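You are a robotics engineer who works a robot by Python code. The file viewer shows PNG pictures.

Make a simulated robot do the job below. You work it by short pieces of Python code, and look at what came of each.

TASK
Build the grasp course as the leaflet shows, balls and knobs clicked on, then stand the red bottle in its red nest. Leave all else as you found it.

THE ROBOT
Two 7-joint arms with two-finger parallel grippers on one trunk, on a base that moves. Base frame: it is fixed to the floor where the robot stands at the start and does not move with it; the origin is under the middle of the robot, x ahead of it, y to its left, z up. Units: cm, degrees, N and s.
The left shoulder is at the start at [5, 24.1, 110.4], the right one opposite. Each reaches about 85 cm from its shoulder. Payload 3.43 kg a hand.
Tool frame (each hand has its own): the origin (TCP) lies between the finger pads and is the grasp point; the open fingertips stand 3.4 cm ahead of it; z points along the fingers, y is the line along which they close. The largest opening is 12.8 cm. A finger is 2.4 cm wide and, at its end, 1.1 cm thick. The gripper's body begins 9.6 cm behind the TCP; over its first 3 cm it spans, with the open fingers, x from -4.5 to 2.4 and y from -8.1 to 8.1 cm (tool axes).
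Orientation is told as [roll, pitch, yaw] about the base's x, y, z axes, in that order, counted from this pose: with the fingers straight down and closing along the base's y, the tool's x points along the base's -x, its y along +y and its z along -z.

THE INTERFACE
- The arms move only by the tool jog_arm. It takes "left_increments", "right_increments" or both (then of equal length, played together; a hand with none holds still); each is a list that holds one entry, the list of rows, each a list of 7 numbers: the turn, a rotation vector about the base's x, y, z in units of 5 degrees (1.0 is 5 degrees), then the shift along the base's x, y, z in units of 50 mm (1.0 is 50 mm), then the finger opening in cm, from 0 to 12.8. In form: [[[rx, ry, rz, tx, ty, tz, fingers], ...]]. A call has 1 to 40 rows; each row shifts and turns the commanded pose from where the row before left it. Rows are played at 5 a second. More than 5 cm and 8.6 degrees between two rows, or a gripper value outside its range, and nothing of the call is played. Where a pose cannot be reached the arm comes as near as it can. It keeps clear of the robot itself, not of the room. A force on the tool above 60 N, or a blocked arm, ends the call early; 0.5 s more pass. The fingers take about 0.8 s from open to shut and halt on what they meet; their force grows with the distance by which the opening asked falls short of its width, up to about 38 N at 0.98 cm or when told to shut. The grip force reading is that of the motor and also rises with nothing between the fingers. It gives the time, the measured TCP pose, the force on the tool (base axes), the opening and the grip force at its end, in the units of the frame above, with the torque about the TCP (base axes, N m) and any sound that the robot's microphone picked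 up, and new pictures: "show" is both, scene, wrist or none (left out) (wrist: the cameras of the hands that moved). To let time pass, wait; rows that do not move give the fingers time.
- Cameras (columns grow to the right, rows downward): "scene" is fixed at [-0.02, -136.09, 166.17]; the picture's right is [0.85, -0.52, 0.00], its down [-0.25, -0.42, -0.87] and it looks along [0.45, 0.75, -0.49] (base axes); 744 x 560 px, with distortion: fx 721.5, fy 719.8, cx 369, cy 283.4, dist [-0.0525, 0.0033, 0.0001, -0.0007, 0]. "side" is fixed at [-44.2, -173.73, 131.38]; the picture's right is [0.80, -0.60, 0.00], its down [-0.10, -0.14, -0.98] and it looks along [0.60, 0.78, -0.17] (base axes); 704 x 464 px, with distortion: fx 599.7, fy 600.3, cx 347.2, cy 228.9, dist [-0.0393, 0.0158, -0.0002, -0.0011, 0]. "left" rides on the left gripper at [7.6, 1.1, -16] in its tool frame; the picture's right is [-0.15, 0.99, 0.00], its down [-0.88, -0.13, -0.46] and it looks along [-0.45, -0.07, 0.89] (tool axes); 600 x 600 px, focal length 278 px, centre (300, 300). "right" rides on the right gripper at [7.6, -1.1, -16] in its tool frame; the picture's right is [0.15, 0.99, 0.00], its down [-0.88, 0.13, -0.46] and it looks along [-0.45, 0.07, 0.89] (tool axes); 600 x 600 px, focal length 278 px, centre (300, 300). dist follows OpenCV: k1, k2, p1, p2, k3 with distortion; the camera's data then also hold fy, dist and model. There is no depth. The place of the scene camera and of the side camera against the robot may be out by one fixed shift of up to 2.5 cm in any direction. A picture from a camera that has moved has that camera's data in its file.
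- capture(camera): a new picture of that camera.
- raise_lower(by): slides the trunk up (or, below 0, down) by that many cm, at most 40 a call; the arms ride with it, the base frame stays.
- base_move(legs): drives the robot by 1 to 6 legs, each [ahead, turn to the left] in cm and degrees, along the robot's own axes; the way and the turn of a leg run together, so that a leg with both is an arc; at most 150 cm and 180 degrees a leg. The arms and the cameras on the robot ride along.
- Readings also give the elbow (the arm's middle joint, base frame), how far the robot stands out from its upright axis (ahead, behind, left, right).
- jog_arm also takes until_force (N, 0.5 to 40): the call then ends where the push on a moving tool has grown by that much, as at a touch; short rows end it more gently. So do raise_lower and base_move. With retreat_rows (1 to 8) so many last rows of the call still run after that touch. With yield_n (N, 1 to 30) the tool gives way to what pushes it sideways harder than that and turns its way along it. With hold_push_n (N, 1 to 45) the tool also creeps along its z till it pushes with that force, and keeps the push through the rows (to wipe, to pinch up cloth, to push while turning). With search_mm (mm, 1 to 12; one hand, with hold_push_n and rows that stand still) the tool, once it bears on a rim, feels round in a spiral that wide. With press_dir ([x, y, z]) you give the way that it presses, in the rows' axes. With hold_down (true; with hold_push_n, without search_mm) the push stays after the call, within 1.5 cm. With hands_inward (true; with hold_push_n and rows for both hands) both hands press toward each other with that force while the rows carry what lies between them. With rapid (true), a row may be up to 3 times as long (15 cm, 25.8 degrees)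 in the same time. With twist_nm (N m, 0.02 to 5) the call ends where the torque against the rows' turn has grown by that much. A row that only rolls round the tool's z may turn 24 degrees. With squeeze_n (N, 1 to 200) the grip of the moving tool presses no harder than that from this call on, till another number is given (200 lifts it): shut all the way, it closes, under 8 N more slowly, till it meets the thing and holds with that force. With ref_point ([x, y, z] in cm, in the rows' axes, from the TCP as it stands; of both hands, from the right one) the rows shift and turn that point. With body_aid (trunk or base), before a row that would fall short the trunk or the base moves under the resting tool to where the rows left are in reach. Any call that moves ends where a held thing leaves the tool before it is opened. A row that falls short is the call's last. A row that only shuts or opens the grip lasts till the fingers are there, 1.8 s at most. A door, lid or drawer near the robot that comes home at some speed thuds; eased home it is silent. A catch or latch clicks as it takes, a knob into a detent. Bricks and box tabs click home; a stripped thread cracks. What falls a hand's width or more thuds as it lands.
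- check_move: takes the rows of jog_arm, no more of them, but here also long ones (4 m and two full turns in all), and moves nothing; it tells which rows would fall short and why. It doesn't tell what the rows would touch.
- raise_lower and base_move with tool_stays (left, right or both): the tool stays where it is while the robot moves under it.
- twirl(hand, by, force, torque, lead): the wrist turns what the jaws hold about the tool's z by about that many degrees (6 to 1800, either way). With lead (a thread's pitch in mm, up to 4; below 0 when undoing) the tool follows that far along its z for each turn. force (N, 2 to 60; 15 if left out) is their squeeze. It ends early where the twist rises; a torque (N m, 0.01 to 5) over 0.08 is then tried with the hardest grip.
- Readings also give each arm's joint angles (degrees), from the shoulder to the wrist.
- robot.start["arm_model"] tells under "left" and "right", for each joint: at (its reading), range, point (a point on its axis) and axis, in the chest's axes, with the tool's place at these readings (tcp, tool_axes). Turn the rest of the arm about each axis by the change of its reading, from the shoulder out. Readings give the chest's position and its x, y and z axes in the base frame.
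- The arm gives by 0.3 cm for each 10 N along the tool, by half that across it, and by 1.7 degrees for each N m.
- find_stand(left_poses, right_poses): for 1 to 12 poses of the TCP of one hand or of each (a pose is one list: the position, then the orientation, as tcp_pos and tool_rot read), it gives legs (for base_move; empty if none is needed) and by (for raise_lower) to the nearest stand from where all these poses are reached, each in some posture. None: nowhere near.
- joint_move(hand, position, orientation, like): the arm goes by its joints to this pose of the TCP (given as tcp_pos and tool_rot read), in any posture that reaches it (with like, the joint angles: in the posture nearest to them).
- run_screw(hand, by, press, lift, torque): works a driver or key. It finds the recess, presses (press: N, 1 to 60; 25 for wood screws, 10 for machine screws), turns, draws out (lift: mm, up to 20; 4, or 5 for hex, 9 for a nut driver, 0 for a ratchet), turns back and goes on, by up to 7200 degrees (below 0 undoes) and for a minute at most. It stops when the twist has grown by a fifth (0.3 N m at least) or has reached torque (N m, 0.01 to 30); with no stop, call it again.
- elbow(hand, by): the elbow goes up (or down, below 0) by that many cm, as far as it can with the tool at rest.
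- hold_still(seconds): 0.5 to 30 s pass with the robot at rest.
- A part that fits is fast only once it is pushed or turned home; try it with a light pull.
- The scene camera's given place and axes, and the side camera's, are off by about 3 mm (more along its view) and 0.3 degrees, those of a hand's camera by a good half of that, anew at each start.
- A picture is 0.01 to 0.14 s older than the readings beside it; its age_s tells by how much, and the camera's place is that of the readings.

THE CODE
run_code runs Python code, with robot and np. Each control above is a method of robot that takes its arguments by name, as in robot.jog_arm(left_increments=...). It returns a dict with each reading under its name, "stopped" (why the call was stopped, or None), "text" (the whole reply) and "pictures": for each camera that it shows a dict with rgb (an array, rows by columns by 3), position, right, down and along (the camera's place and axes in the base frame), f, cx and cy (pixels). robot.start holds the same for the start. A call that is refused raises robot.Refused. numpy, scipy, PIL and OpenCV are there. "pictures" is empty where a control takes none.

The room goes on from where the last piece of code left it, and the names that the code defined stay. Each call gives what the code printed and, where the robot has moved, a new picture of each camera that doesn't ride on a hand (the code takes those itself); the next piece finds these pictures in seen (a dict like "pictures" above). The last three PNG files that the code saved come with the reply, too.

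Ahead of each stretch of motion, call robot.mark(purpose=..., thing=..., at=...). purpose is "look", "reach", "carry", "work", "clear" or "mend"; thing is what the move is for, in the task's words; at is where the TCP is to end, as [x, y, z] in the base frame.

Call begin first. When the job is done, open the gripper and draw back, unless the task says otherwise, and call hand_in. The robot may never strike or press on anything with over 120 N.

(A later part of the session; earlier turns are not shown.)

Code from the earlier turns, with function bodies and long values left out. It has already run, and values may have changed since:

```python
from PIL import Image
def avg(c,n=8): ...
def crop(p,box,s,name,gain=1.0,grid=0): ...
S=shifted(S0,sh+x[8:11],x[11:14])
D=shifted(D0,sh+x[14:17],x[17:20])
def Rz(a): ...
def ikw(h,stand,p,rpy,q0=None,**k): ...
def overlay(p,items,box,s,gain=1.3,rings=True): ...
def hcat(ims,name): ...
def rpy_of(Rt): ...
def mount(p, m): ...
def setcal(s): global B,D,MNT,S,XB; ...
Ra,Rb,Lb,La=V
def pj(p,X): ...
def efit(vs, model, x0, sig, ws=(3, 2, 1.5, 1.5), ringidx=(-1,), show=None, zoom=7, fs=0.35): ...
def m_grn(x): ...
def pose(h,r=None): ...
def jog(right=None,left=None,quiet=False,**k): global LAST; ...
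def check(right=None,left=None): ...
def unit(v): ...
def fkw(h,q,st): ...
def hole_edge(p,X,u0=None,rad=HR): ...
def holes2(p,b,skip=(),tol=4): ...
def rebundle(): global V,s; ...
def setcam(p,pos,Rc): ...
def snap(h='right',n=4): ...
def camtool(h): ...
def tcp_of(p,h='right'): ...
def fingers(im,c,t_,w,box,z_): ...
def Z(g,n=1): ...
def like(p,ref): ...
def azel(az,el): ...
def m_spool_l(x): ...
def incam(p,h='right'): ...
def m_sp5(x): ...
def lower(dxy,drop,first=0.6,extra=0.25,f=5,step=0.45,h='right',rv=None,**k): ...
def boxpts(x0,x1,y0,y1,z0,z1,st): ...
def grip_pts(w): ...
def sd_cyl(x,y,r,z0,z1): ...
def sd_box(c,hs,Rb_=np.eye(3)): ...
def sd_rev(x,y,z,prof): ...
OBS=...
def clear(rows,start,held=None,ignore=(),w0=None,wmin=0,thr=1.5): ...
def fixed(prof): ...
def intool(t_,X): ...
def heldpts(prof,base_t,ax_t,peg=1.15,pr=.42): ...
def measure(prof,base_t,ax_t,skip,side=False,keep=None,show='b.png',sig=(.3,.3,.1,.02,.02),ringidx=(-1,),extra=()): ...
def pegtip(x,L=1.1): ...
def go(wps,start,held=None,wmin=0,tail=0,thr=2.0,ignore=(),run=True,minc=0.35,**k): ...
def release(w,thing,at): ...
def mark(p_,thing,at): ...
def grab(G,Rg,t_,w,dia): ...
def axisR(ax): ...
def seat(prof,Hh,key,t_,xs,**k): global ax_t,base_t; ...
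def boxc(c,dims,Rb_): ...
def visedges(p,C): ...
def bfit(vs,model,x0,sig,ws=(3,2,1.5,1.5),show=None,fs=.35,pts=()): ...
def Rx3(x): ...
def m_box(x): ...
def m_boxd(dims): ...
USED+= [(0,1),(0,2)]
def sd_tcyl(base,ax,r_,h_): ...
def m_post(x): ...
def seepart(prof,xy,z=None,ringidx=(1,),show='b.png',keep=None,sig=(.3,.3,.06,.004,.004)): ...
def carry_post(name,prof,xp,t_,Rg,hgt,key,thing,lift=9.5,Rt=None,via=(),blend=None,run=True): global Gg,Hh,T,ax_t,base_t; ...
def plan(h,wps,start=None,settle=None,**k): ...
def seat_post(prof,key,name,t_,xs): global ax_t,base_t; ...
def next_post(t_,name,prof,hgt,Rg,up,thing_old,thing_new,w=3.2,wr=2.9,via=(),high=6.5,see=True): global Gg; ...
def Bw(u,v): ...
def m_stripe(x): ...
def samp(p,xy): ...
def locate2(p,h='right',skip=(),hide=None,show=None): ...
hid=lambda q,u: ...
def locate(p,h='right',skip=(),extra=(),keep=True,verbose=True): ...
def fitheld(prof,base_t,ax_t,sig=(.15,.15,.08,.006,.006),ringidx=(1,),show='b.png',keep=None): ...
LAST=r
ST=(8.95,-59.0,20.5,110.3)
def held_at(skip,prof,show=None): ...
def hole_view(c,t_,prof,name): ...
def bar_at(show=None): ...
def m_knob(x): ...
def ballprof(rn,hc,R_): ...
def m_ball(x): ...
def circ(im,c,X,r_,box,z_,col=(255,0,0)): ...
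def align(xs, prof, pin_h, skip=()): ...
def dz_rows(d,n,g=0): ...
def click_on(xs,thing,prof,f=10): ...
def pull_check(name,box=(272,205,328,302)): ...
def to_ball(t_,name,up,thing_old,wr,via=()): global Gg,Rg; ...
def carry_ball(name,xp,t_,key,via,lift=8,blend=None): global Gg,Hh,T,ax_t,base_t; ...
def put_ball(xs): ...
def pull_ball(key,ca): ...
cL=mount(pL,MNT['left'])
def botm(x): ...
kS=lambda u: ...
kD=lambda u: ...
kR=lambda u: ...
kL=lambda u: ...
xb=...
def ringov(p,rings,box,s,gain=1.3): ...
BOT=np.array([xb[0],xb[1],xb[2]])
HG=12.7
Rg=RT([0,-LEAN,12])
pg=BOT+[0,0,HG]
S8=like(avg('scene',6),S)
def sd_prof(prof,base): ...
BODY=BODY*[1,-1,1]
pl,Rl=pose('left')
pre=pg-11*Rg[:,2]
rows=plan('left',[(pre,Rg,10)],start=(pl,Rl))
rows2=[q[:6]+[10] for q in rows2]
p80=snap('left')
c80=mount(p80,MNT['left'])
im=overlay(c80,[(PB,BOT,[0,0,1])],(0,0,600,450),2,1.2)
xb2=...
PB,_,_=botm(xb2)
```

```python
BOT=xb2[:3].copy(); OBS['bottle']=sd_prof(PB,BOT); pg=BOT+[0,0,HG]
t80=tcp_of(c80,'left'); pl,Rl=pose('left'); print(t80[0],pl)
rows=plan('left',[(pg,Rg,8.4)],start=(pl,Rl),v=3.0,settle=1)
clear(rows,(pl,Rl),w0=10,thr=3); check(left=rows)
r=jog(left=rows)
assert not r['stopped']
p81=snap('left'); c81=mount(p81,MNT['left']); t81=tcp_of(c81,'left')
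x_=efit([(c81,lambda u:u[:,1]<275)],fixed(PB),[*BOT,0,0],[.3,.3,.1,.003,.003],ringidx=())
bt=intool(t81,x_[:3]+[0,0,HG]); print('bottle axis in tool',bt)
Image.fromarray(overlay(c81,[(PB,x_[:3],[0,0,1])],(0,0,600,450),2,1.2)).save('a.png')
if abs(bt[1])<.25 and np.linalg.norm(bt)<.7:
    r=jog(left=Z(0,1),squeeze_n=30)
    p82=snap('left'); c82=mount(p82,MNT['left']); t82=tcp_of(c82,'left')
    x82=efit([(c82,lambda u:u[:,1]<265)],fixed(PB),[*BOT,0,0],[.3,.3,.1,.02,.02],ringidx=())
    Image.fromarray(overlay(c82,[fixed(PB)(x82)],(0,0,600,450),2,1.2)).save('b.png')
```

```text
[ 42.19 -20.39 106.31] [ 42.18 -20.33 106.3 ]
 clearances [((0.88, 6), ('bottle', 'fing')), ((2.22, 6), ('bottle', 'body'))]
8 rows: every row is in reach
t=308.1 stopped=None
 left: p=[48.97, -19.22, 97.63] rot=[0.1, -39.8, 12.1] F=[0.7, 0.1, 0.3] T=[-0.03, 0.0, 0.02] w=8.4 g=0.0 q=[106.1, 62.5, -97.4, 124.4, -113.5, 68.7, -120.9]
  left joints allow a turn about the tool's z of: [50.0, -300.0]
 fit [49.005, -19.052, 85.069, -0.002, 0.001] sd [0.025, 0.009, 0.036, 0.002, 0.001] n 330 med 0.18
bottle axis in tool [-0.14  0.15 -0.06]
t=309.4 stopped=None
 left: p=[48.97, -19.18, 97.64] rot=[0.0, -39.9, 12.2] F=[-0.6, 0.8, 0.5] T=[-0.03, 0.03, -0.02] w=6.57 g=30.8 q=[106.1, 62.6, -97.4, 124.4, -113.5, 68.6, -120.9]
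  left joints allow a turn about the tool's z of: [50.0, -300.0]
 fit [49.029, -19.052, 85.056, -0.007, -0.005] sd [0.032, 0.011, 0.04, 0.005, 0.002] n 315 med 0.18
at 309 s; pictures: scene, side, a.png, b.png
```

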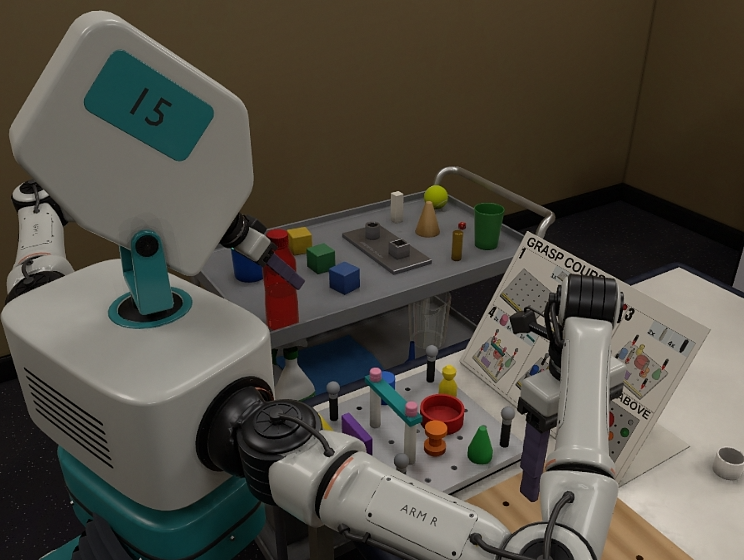

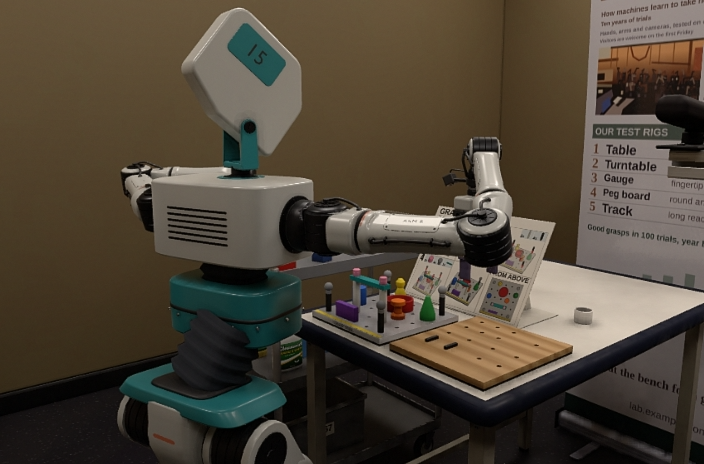

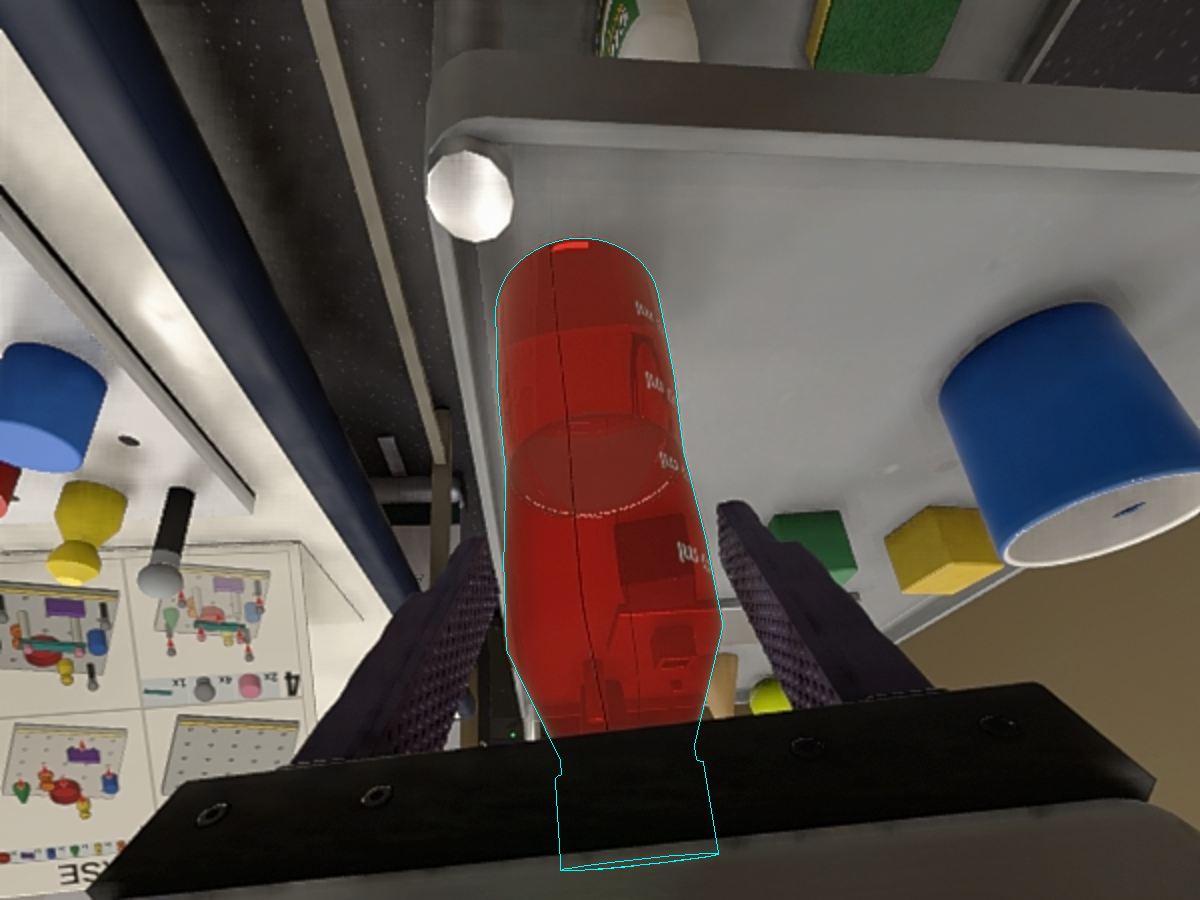

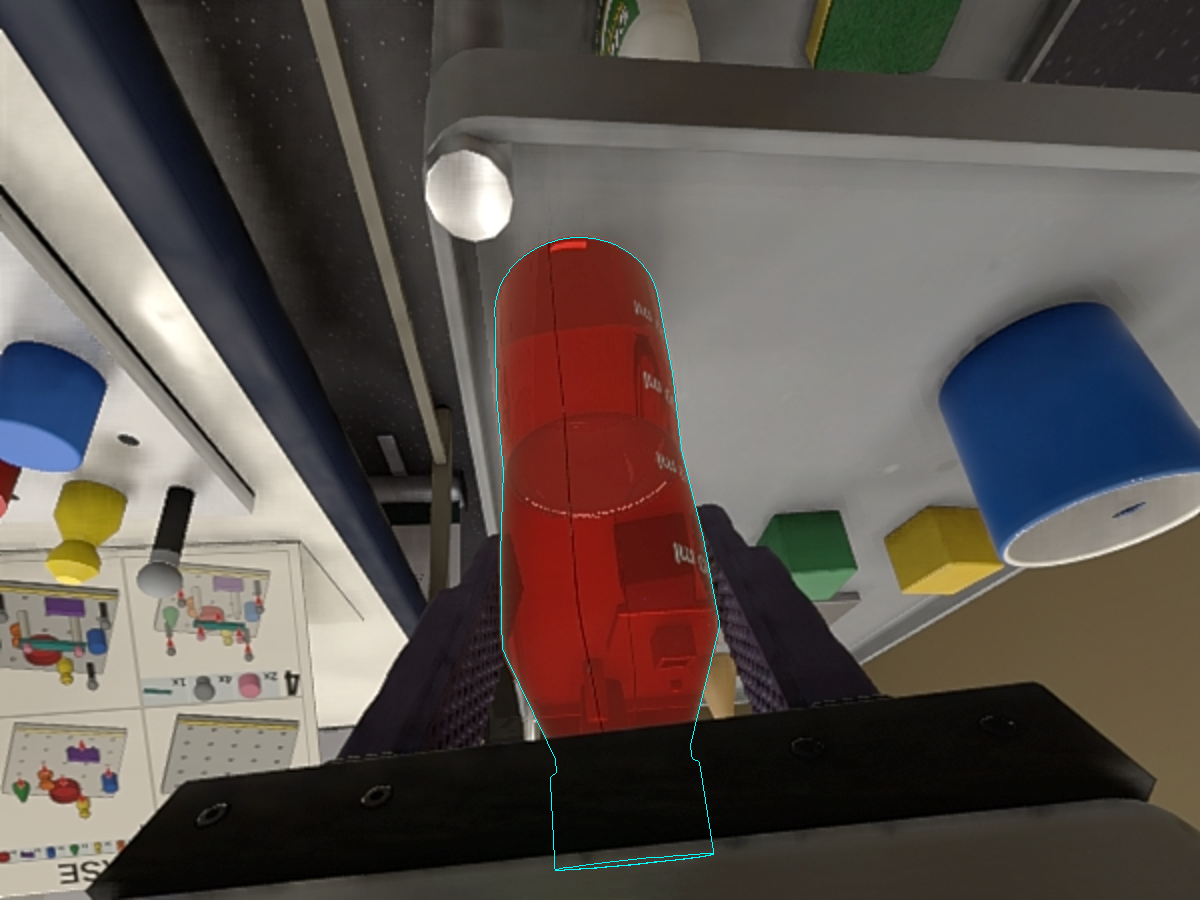

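```python
b_t=intool(t82,x82[:3]); a_t=t82[1].T@np.array([0,0,1.]); print(b_t,a_t)
HB=heldpts(PB,b_t,a_t,peg=0)
OBS.pop('bottle',None)
pl,Rl=pose('left')
Rn=Rz(-40)@Rl
tgt=np.array([62.7,-56.18,84.2])-Rn@b_t
Rmid=Rz(-30)@Rl
wps=[(pl+[0,0,8],Rl,0),(np.array([tgt[0]-1.0,tgt[1]+3,pl[2]+7.5]),Rn,0),(tgt+[0,0,3],Rn,0),(tgt,Rn,0)]
wps=[(pl+[0,0,8],Rl,0),(np.array([tgt[0],tgt[1],pl[2]+8]),Rn,0),(tgt,Rn,0)]
rows=plan('left',wps,start=(pl,Rl),v=3.2,blend=4)
best=clear(rows+[[0,0,0,0,0,-3.7/5,0]],(pl,Rl),held=HB,w0=6.6,wmin=6.6,thr=5); check(left=rows+[[0,0,0,0,0,-3.7/5,0]])
print(np.round(pl+np.cumsum(np.array(rows)[:,3:6]*5,0)+[0,0,-12.6],1), rpy_of(Rn))
```

```text
[8.01 0.1  9.7 ] [-0.64  0.   -0.77]
 clearances [((-2.46, 0), ('cart', 'held')), ((-0.94, 23), ('nest', 'held')), ((0.59, 23), ('board', 'held')), ((2.5, 23), ('orange', 'held')), ((2.5, 23), ('table', 'held')), ((2.6, 23), ('yellow', 'held')), ((3.95, 23), ('yellow', 'fing')), ((4.32, 13), ('knob1', 'held')), ((4.7, 13), ('bar', 'held'))]
24 rows: every row is in reach
[[ 49.  -19.2  85.6]
 [ 49.  -19.2  87.3]
 [ 49.  -19.2  90. ]
 [ 49.3 -20.2  92.1]
 [ 50.1 -22.2  93. ]
 [ 51.1 -25.1  93. ]
 [ 52.2 -28.   93. ]
 [ 53.3 -30.9  93. ]
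 [ 54.3 -33.8  93. ]
 [ 55.4 -36.7  93. ]
 [ 56.5 -39.6  93. ]
 [ 57.5 -42.5  93. ]
 [ 58.6 -45.4  93. ]
 [ 59.7 -48.3  93. ]
 [ 60.7 -51.2  93. ]
 [ 61.7 -53.9  92.9]
 [ 62.4 -55.6  91.6]
 [ 62.6 -56.2  89.2]
 [ 62.6 -56.2  86.4]
 [ 62.6 -56.2  84.7]
 [ 62.6 -56.2  84.2]
 [ 62.6 -56.2  84.2]
 [ 62.6 -56.2  84.2]] [ -0.  -39.9 -27.8]
at 309 s; pictures: scene, side
```

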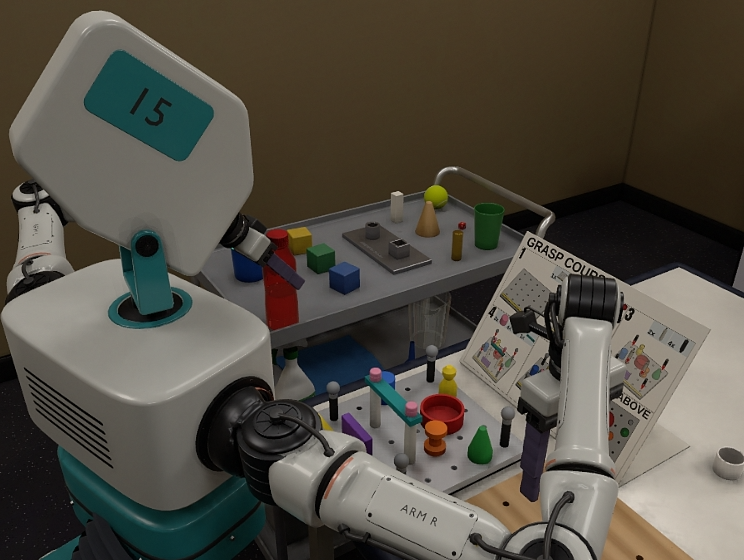

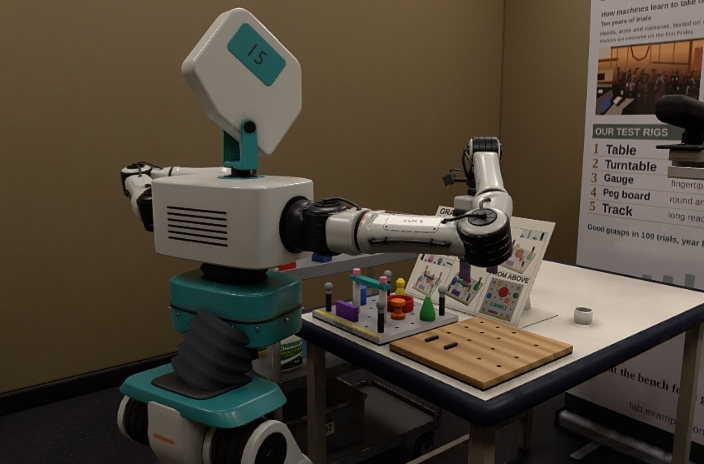

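```python
print([ (k,v) for k,v in LAST.items() if 'elbow' in k])
q0=LAST['left_joint angles']
for p_,rp in ((pl,[0,-40,12]),(pl+[0,0,8],[0,-40,12]),((pl+tgt)/2+[0,0,8],[0,-40,-8]),(tgt+[0,0,8],[0,-40,-28]),(tgt-[0,0,3.7],[0,-40,-28])):
    q0,e,mg,pts=ikw('left',ST,p_,rp,q0); print(np.round(pts[3],1),np.round(q0))
mark('carry','red bottle',tgt-[0,0,3.7])
r=jog(left=rows)
print([ (k,v) for k,v in LAST.items() if 'elbow' in k])
p83=snap('left'); c83=mount(p83,MNT['left']); t83=tcp_of(c83,'left')
bw=t83[0]+t83[1]@b_t; aw=t83[1]@a_t; print(bw,aw)
Image.fromarray(overlay(c83,[(PB,bw,aw),([(0,3.93),(2.95,3.93)],np.array([62.7,-56.18,80.0]),[0,0,1])],(0,0,600,450),2,1.2)).save('a.png')
S9=like(avg('scene',6),S); D9=like(avg('side',6),D)
crop(S9,(380,290,500,450),6,'b.png',1.2)
```

```text
[('left_elbow', [10.54, -4.65, 114.77]), ('right_elbow', [34.59, -107.96, 111.2])]
[ 10.4  -4.1 113. ] [ 100.   63.  -90.  125. -114.   71. -123.]
[ 10.9  -4.7 116.4] [ 111.   61.  -87.  119. -102.   78. -127.]
[ 23.1 -11.4 120.4] [ 112.   34.  -91.  111. -100.   69. -126.]
[ 32.5 -24.2 120.6] [ 109.    4.  -90.   84.  -94.   60. -142.]
[ 33.7 -23.8 115.9] [ 101.    4. -101.   89. -107.   49. -133.]
t=314.1 stopped=None
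 left: p=[62.79, -56.32, 96.62] rot=[0.1, -39.9, -28.0] F=[-0.2, 0.6, -3.3] T=[-0.02, 0.02, 0.01] w=6.57 g=30.4 q=[100.4, 4.3, -94.1, 87.8, -105.7, 55.4, -136.8]
  left joints allow a turn about the tool's z of: [30.0, -340.0]
[('left_elbow', [33.72, -23.95, 115.78]), ('right_elbow', [34.8, -108.22, 111.4])]
[ 62.91 -56.27  84.09] [-0. -0.  1.]
at 314 s; pictures: scene, side, a.png, b.png
```

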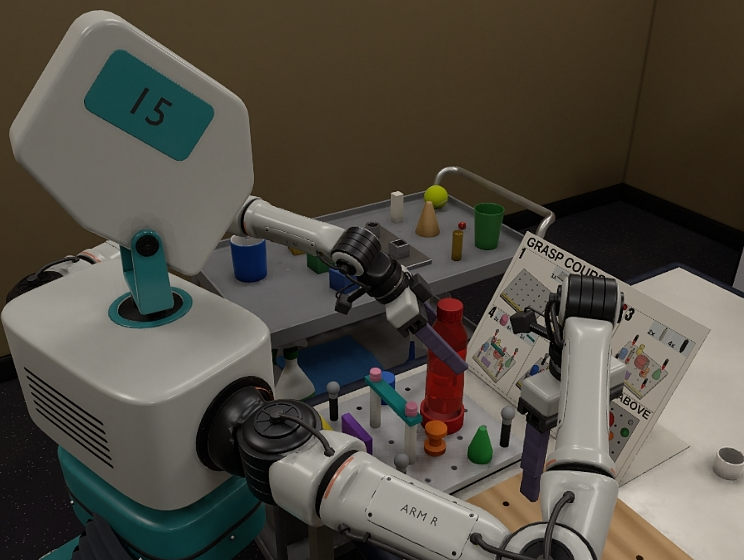

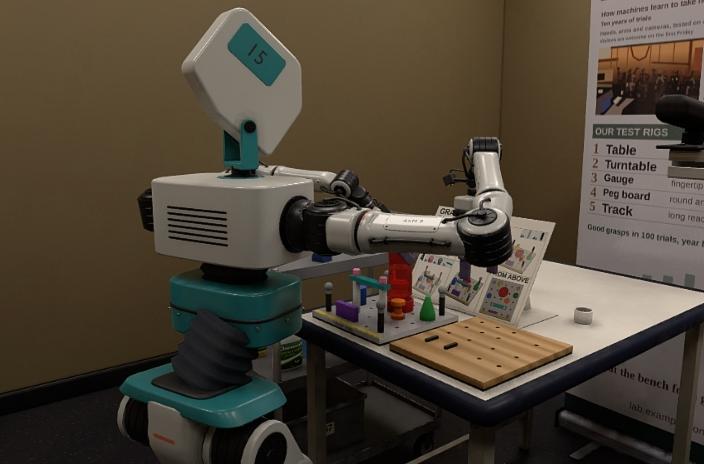

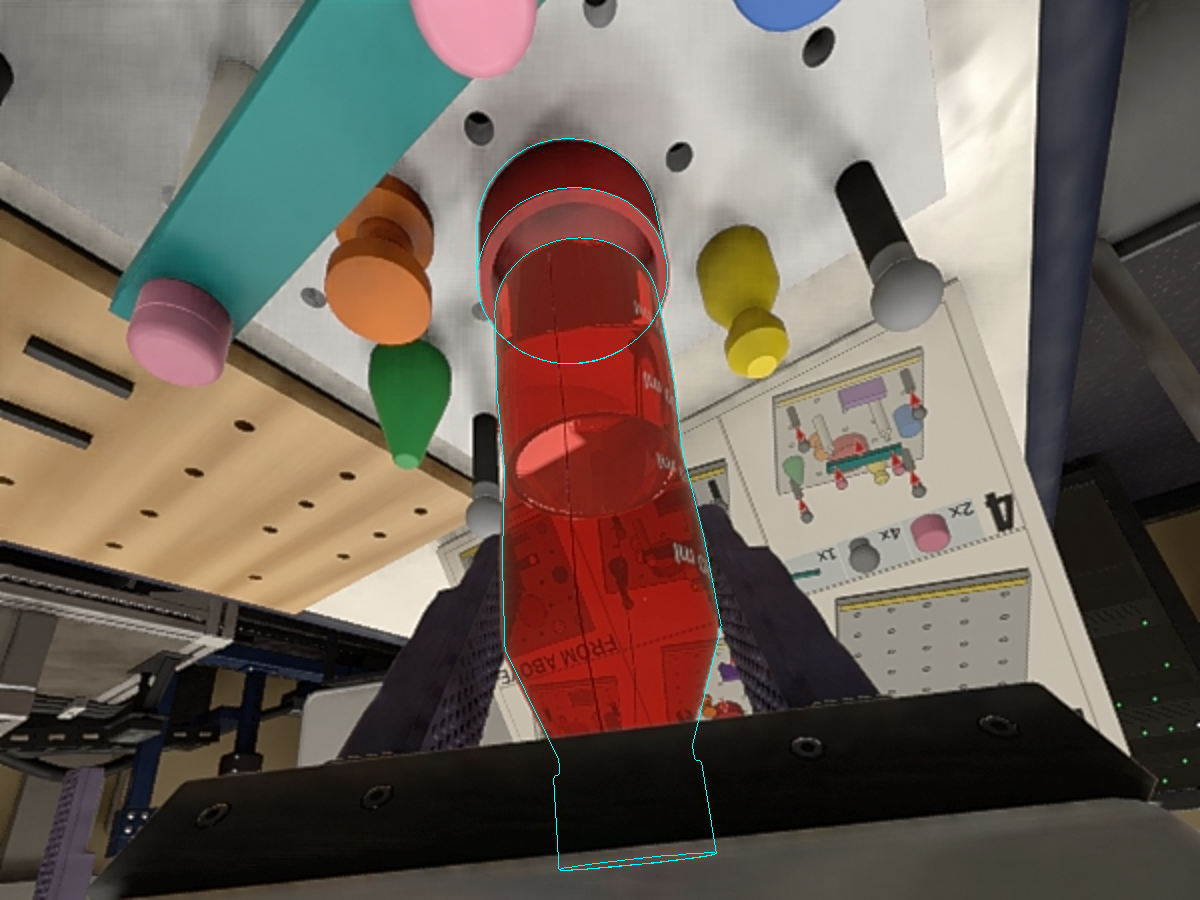

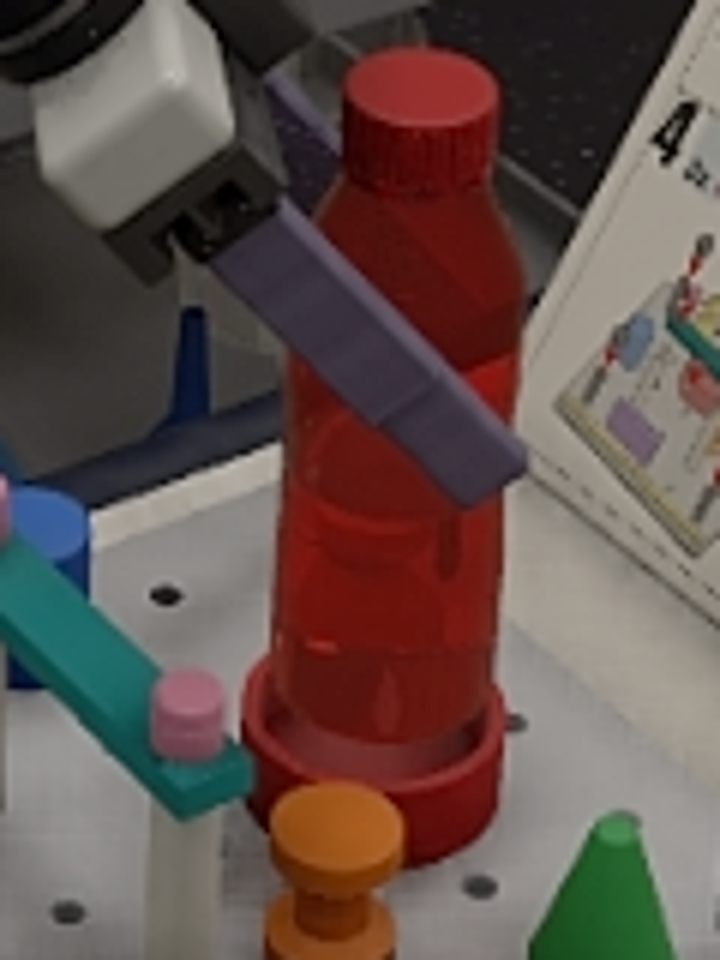

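```python
PN=[(0,3.93),(2.95,3.93)]
xn=efit([(c83,lambda u:u[:,1]<140)],fixed(PN),[62.7,-56.18,80.0,0,0],[.4,.4,.08,.001,.001],ringidx=(1,),show='a.png')
xbt=efit([(c83,lambda u:u[:,1]<262)],fixed(PB),[*bw,0,0],[.3,.3,.06,.01,.01],ringidx=(),ws=(2,1.5,1.5))
print('hand cam: bottle-nest',(xbt-xn)[:3],(bw-xn[:3]))
xnS=efit([(S8,lambda u:~((u[:,0]<449)&(u[:,1]>418))&~((u[:,0]>438)&(u[:,1]<400)))],fixed(PN),[62.7,-56.18,80.0,0,0],[.4,.4,.03,.001,.001],ringidx=(1,),show='b.png')
xbS=efit([(S9,lambda u:((u[:,1]>372)&(u[:,1]<398))|(u[:,1]<322)|((u[:,0]>455)&(u[:,1]<355)))],fixed(PB),[*bw,0,0],[.3,.3,.05,.01,.01],show='c.png')
d_=(xbS-xnS)[:3]; print('scene',d_,'along picture right',d_@S['right'],' hand cam same dir',(xbt-xn)[:2]@np.array(S['right'])[:2])
c83b,t83b=locate2(p83,'left',skip=USED)
print(t83b[0]+t83b[1]@b_t)
```

```text
fit [62.77, -56.12, 80.022, -0.0, 0.0] sd [0.021, 0.013, 0.046, 0.001, 0.001] n 204 med 0.11
 fit [62.861, -56.26, 84.125, -0.003, -0.001] sd [0.026, 0.017, 0.036, 0.005, 0.003] n 300 med 0.22
hand cam: bottle-nest [ 0.09 -0.14  4.1 ] [ 0.14 -0.15  4.07]
 fit [62.709, -56.156, 80.0, -0.0, 0.0] sd [0.041, 0.041, 0.03, 0.001, 0.001] n 69 med 0.08
 fit [62.717, -56.357, 84.072, -0.001, -0.004] sd [0.102, 0.125, 0.048, 0.005, 0.006] n 129 med 0.17
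scene [ 0.01 -0.2   4.07] along picture right 0.11641667433078291  hand cam same dir 0.15116458639116917
 locate2 n 113 corr [-0.05  0.02  0.01 -0.04  0.04  0.02] med 0.37 tcp [ 62.73 -56.31  96.68] [ -0.01 -39.93 -27.96]
[ 62.85 -56.26  84.09]
at 314 s; pictures: a.png, b.png, c.png
```

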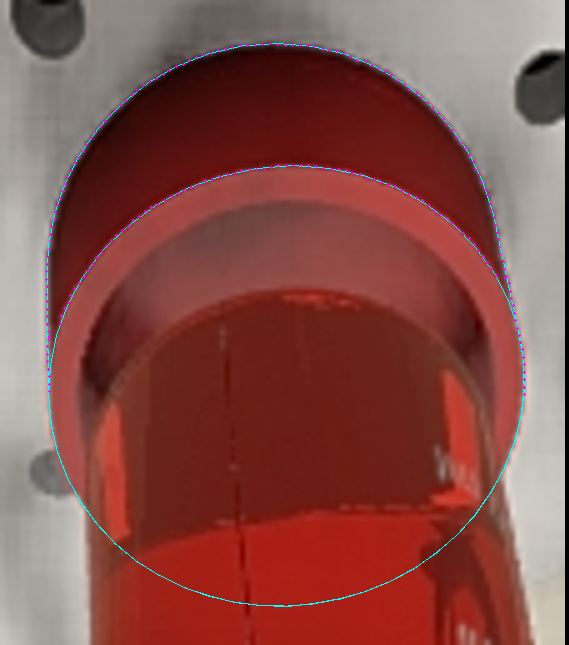

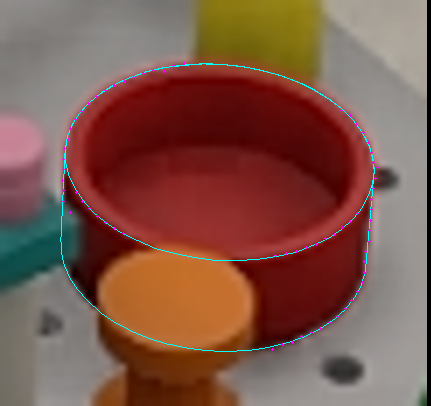

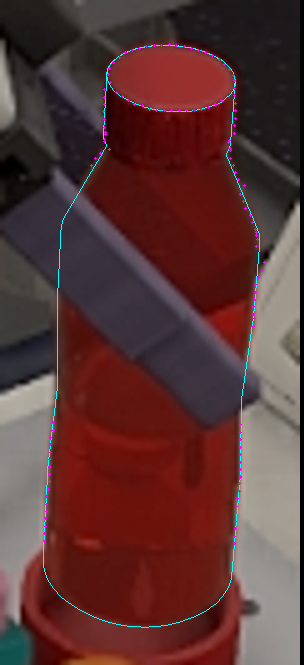

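```python
rows=[[0,0,0,-.09/10,.12/10,-.3/5,0]]*2+[[0,0,0,0,0,-.48/5,0]]*5+[[0,0,0,0,0,-.2/5,0]]*5+Z(0,1)
rows=[[float(v) for v in q] for q in rows]
z0=pose('left')[0][2]
r=jog(left=rows,until_force=4); print('dropped',z0-pose('left')[0][2])
p84=snap('left'); c84=mount(p84,MNT['left']); t84=tcp_of(c84,'left')
bw=t84[0]+t84[1]@b_t; aw=t84[1]@a_t; print(bw,aw)
crop(p84,(170,40,420,290),4,'a.png',1.3)
S10=like(avg('scene',6),S); crop(S10,(380,290,500,450),6,'b.png',1.2)
```

```text
t=317.0 stopped=stopped in row 12 (left hand): the force on the tool changed by as much as was asked; the commanded pose now lies on the row's line, as far along as the tool got
 left: p=[62.66, -56.36, 93.36] rot=[0.0, -40.0, -28.0] F=[-0.3, -1.0, -2.0] T=[-0.02, 0.04, -0.01] w=6.57 g=30.8 q=[97.3, 4.4, -96.7, 88.6, -109.9, 52.9, -134.6]
  left joints allow a turn about the tool's z of: [40.0, -310.0]
  stopped in row 12 (left hand): the force on the tool changed by as much as was asked; the commanded pose now lies on the row's line, as far along as the tool got
dropped 3.260000000000005
[ 62.75 -56.28  80.72] [-0.  0.  1.]
at 317 s; pictures: scene, side, a.png, b.png
```

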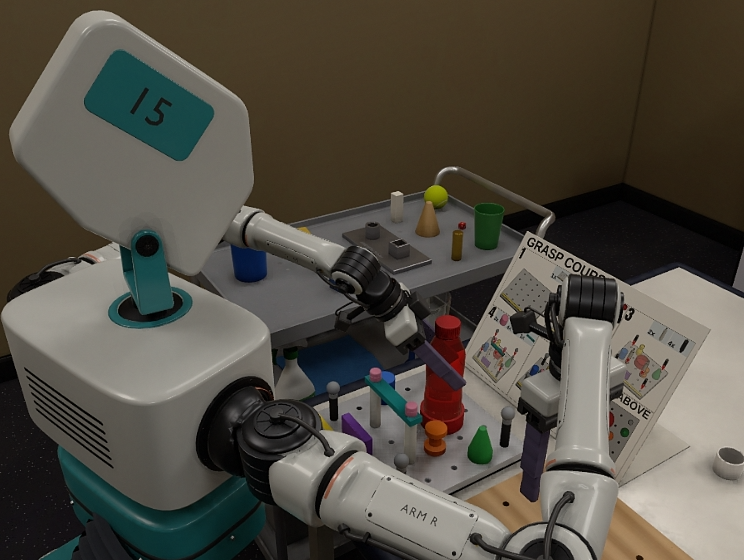

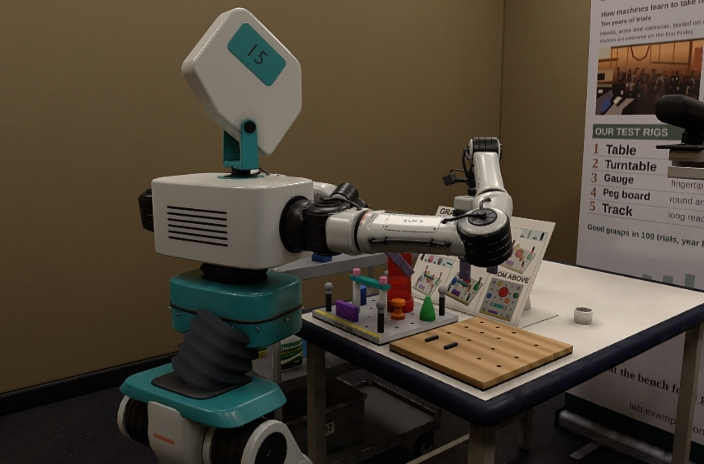

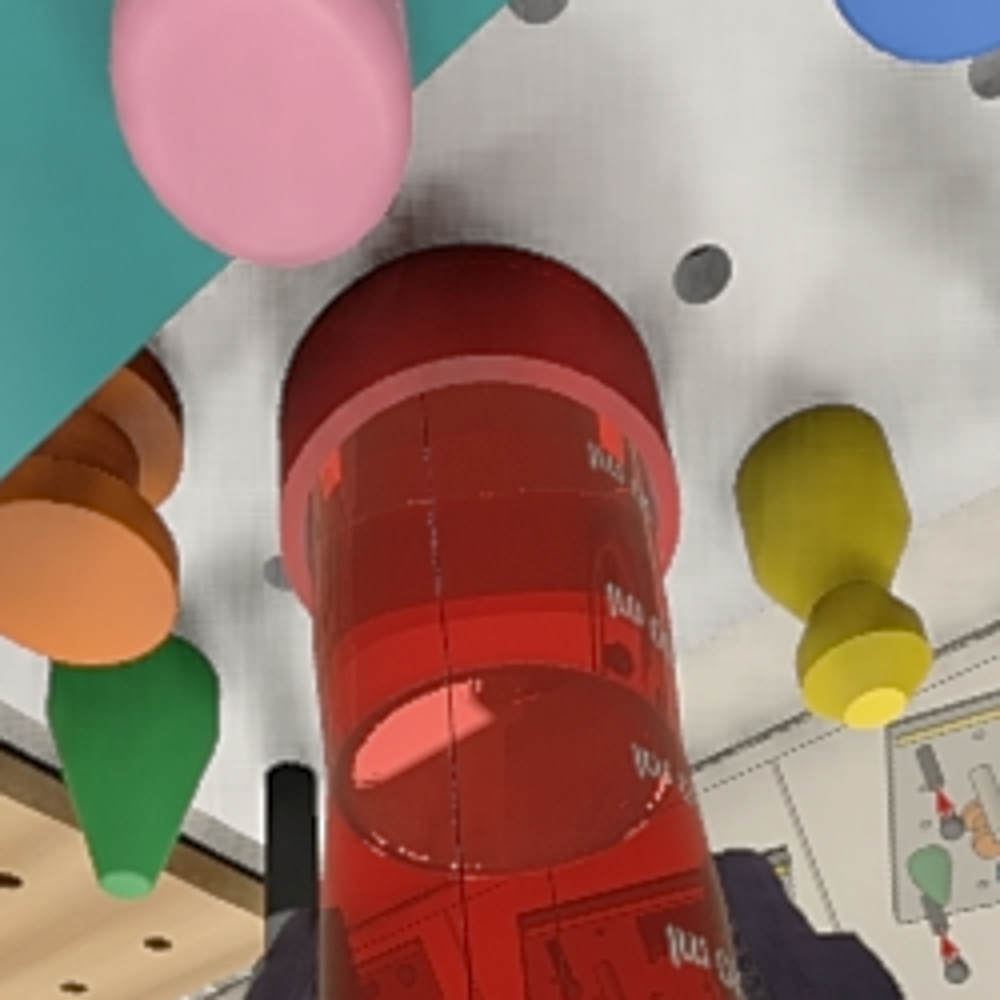

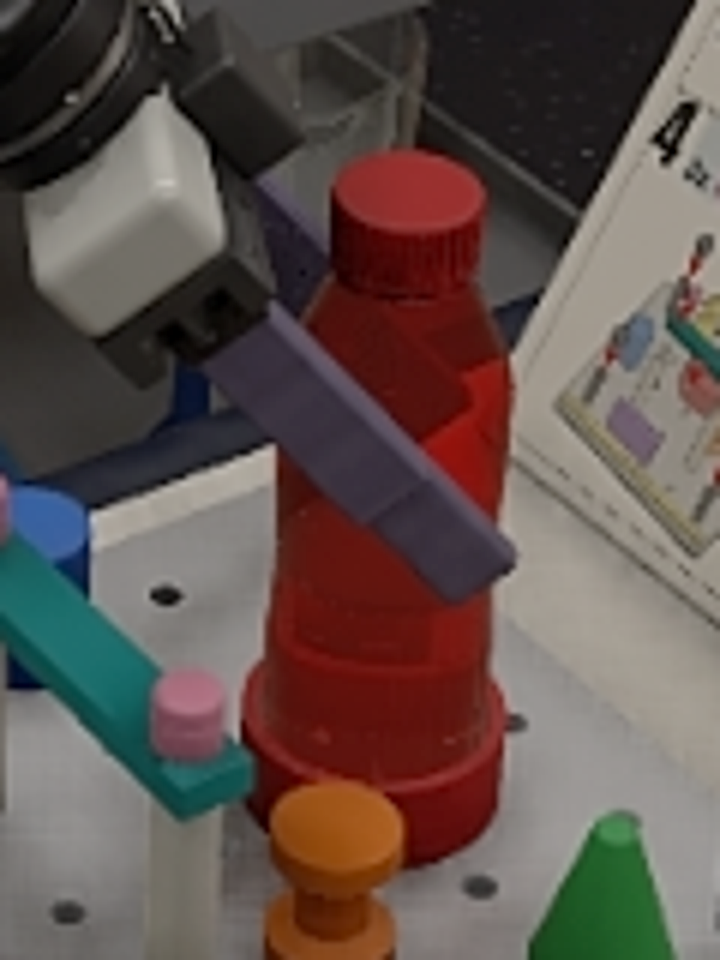

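```python
ims=[]
for n in ('c49','c57'):
    p=globals()[n]; u=pj(p,np.array([[62.7,-56.18,81.8]]))[0]; d=np.linalg.norm(p['position']-[62.7,-56.18,81.8]); hh=int(278*5.6/d)
    box=(int(u[0]-hh),int(u[1]-hh),int(u[0]+hh),int(u[1]+hh))
    ims.append(ringov(p,[([62.7,-56.18,80.65],3.5)],box,int(760/2/hh)))
hcat(ims,'a.png')
OBS['bottle']=sd_prof(PB,np.array([62.72,-56.22,80.65]))
pl,Rl=pose('left')
back=pl-13*Rl[:,2]
endp=np.array([42,-34,110.])
rowsB=plan('left',[(back,Rl,10),(endp,Rz(18)@Rl,10)],start=(pl,Rl),blend=3)
rowsB=[q[:6]+[10.] for q in rowsB]
clear(rowsB,(pl,Rl),w0=10,thr=5); check(left=rowsB); print(back)
```

```text
clearances [((1.53, 2), ('bottle', 'fing')), ((2.41, 0), ('bottle', 'body')), ((3.72, 0), ('yellow', 'fing')), ((4.79, 0), ('knob2', 'fing'))]
16 rows: every row is in reach
[ 55.28 -52.44 103.32]
at 317 s; pictures: scene, side, a.png
```

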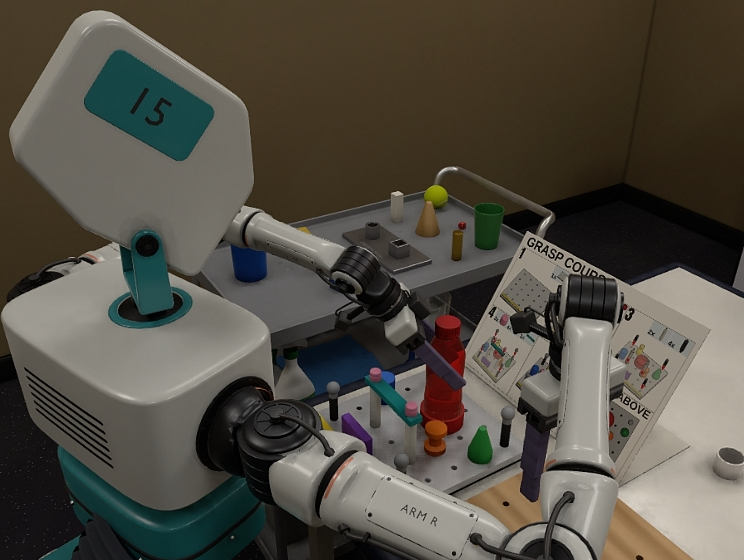

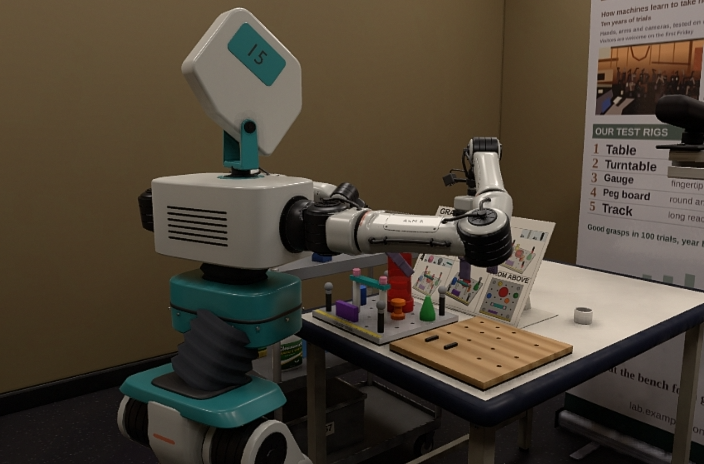

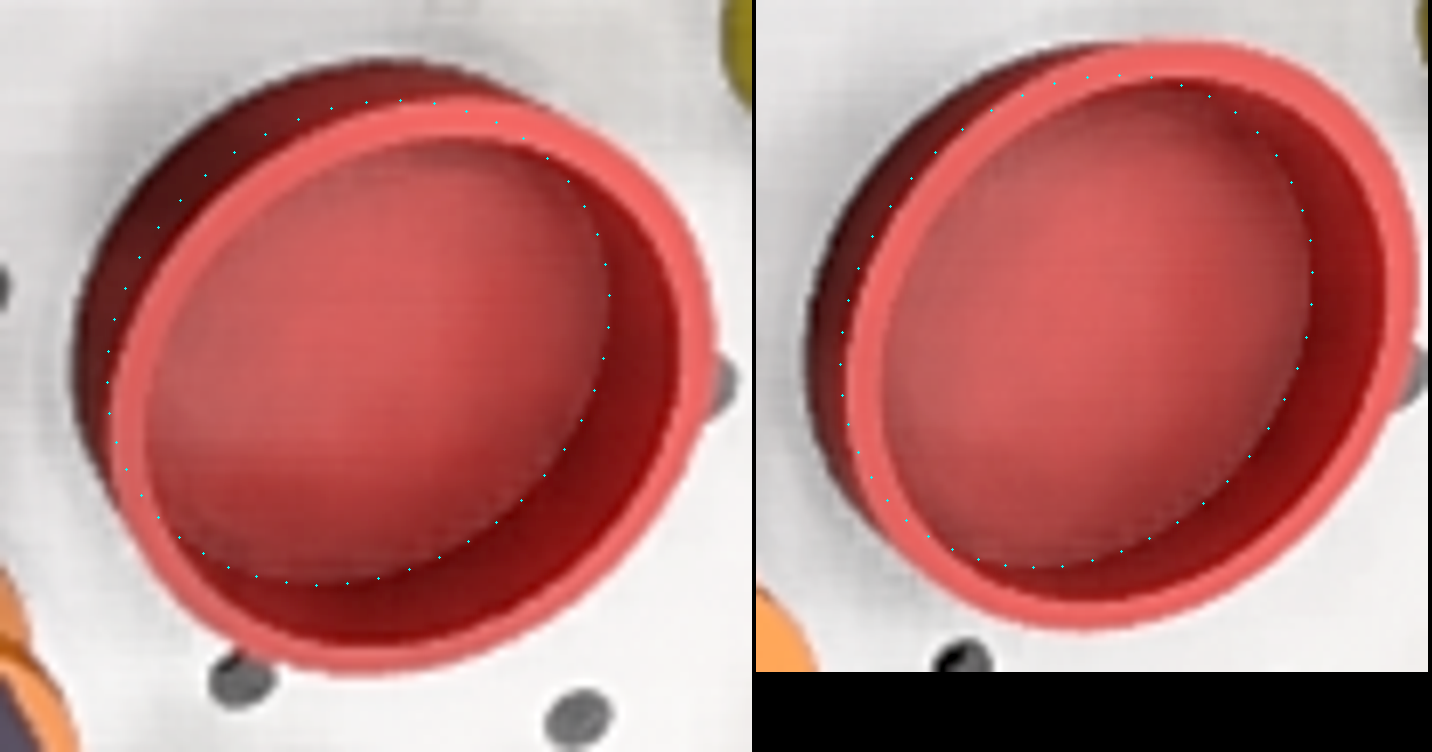

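```python
endp=np.array([46,-43,110.])
mark('clear','red bottle',endp)
r=jog(left=Z(10,1),squeeze_n=200)
assert not r['stopped'] and r['left_gripper_width']>9.5
pl,Rl=pose('left')
rowsB=plan('left',[(pl-13*Rl[:,2],Rl,10),(endp,Rl,10)],start=(pl,Rl),blend=3)
best=clear(rowsB,(pl,Rl),w0=10,thr=4)
t=robot.check_move(left_increments=[rowsB])['text']; print(t)
assert 'every row is in reach' in t and min(v[0] for v in best.values())>1
r=jog(left=rowsB)
p85=snap('left'); c85=mount(p85,MNT['left'])
crop(p85,(0,0,600,450),2,'a.png',1.2)
S11=like(avg('scene',6),S); D11=like(avg('side',6),D)
crop(S11,(310,300,540,510),5,'b.png',1.2); crop(D11,(300,230,470,350),7,'c.png',1.2)
```

```text
t=317.8 stopped=None
 left: p=[62.67, -56.37, 93.37] rot=[-0.1, -40.0, -28.0] F=[-0.5, -0.6, 0.4] T=[0.0, -0.01, 0.03] w=9.97 g=0.0 q=[97.3, 4.4, -96.7, 88.6, -109.8, 52.9, -134.6]
  left joints allow a turn about the tool's z of: [40.0, -310.0]
 clearances [((1.52, 0), ('bottle', 'fing')), ((2.42, 0), ('bottle', 'body')), ((3.73, 0), ('yellow', 'fing'))]
every row is in reach
t=320.5 stopped=None
 left: p=[46.18, -42.69, 109.85] rot=[0.0, -40.0, -28.0] F=[-0.3, 0.6, -0.1] T=[0.0, 0.02, 0.01] w=9.97 g=0.1 q=[115.0, 40.3, -79.7, 123.0, -84.5, 69.5, -138.9]
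  left joints allow a turn about the tool's z of: [30.0, -310.0]
at 321 s; pictures: scene, side, a.png, b.png, c.png
```

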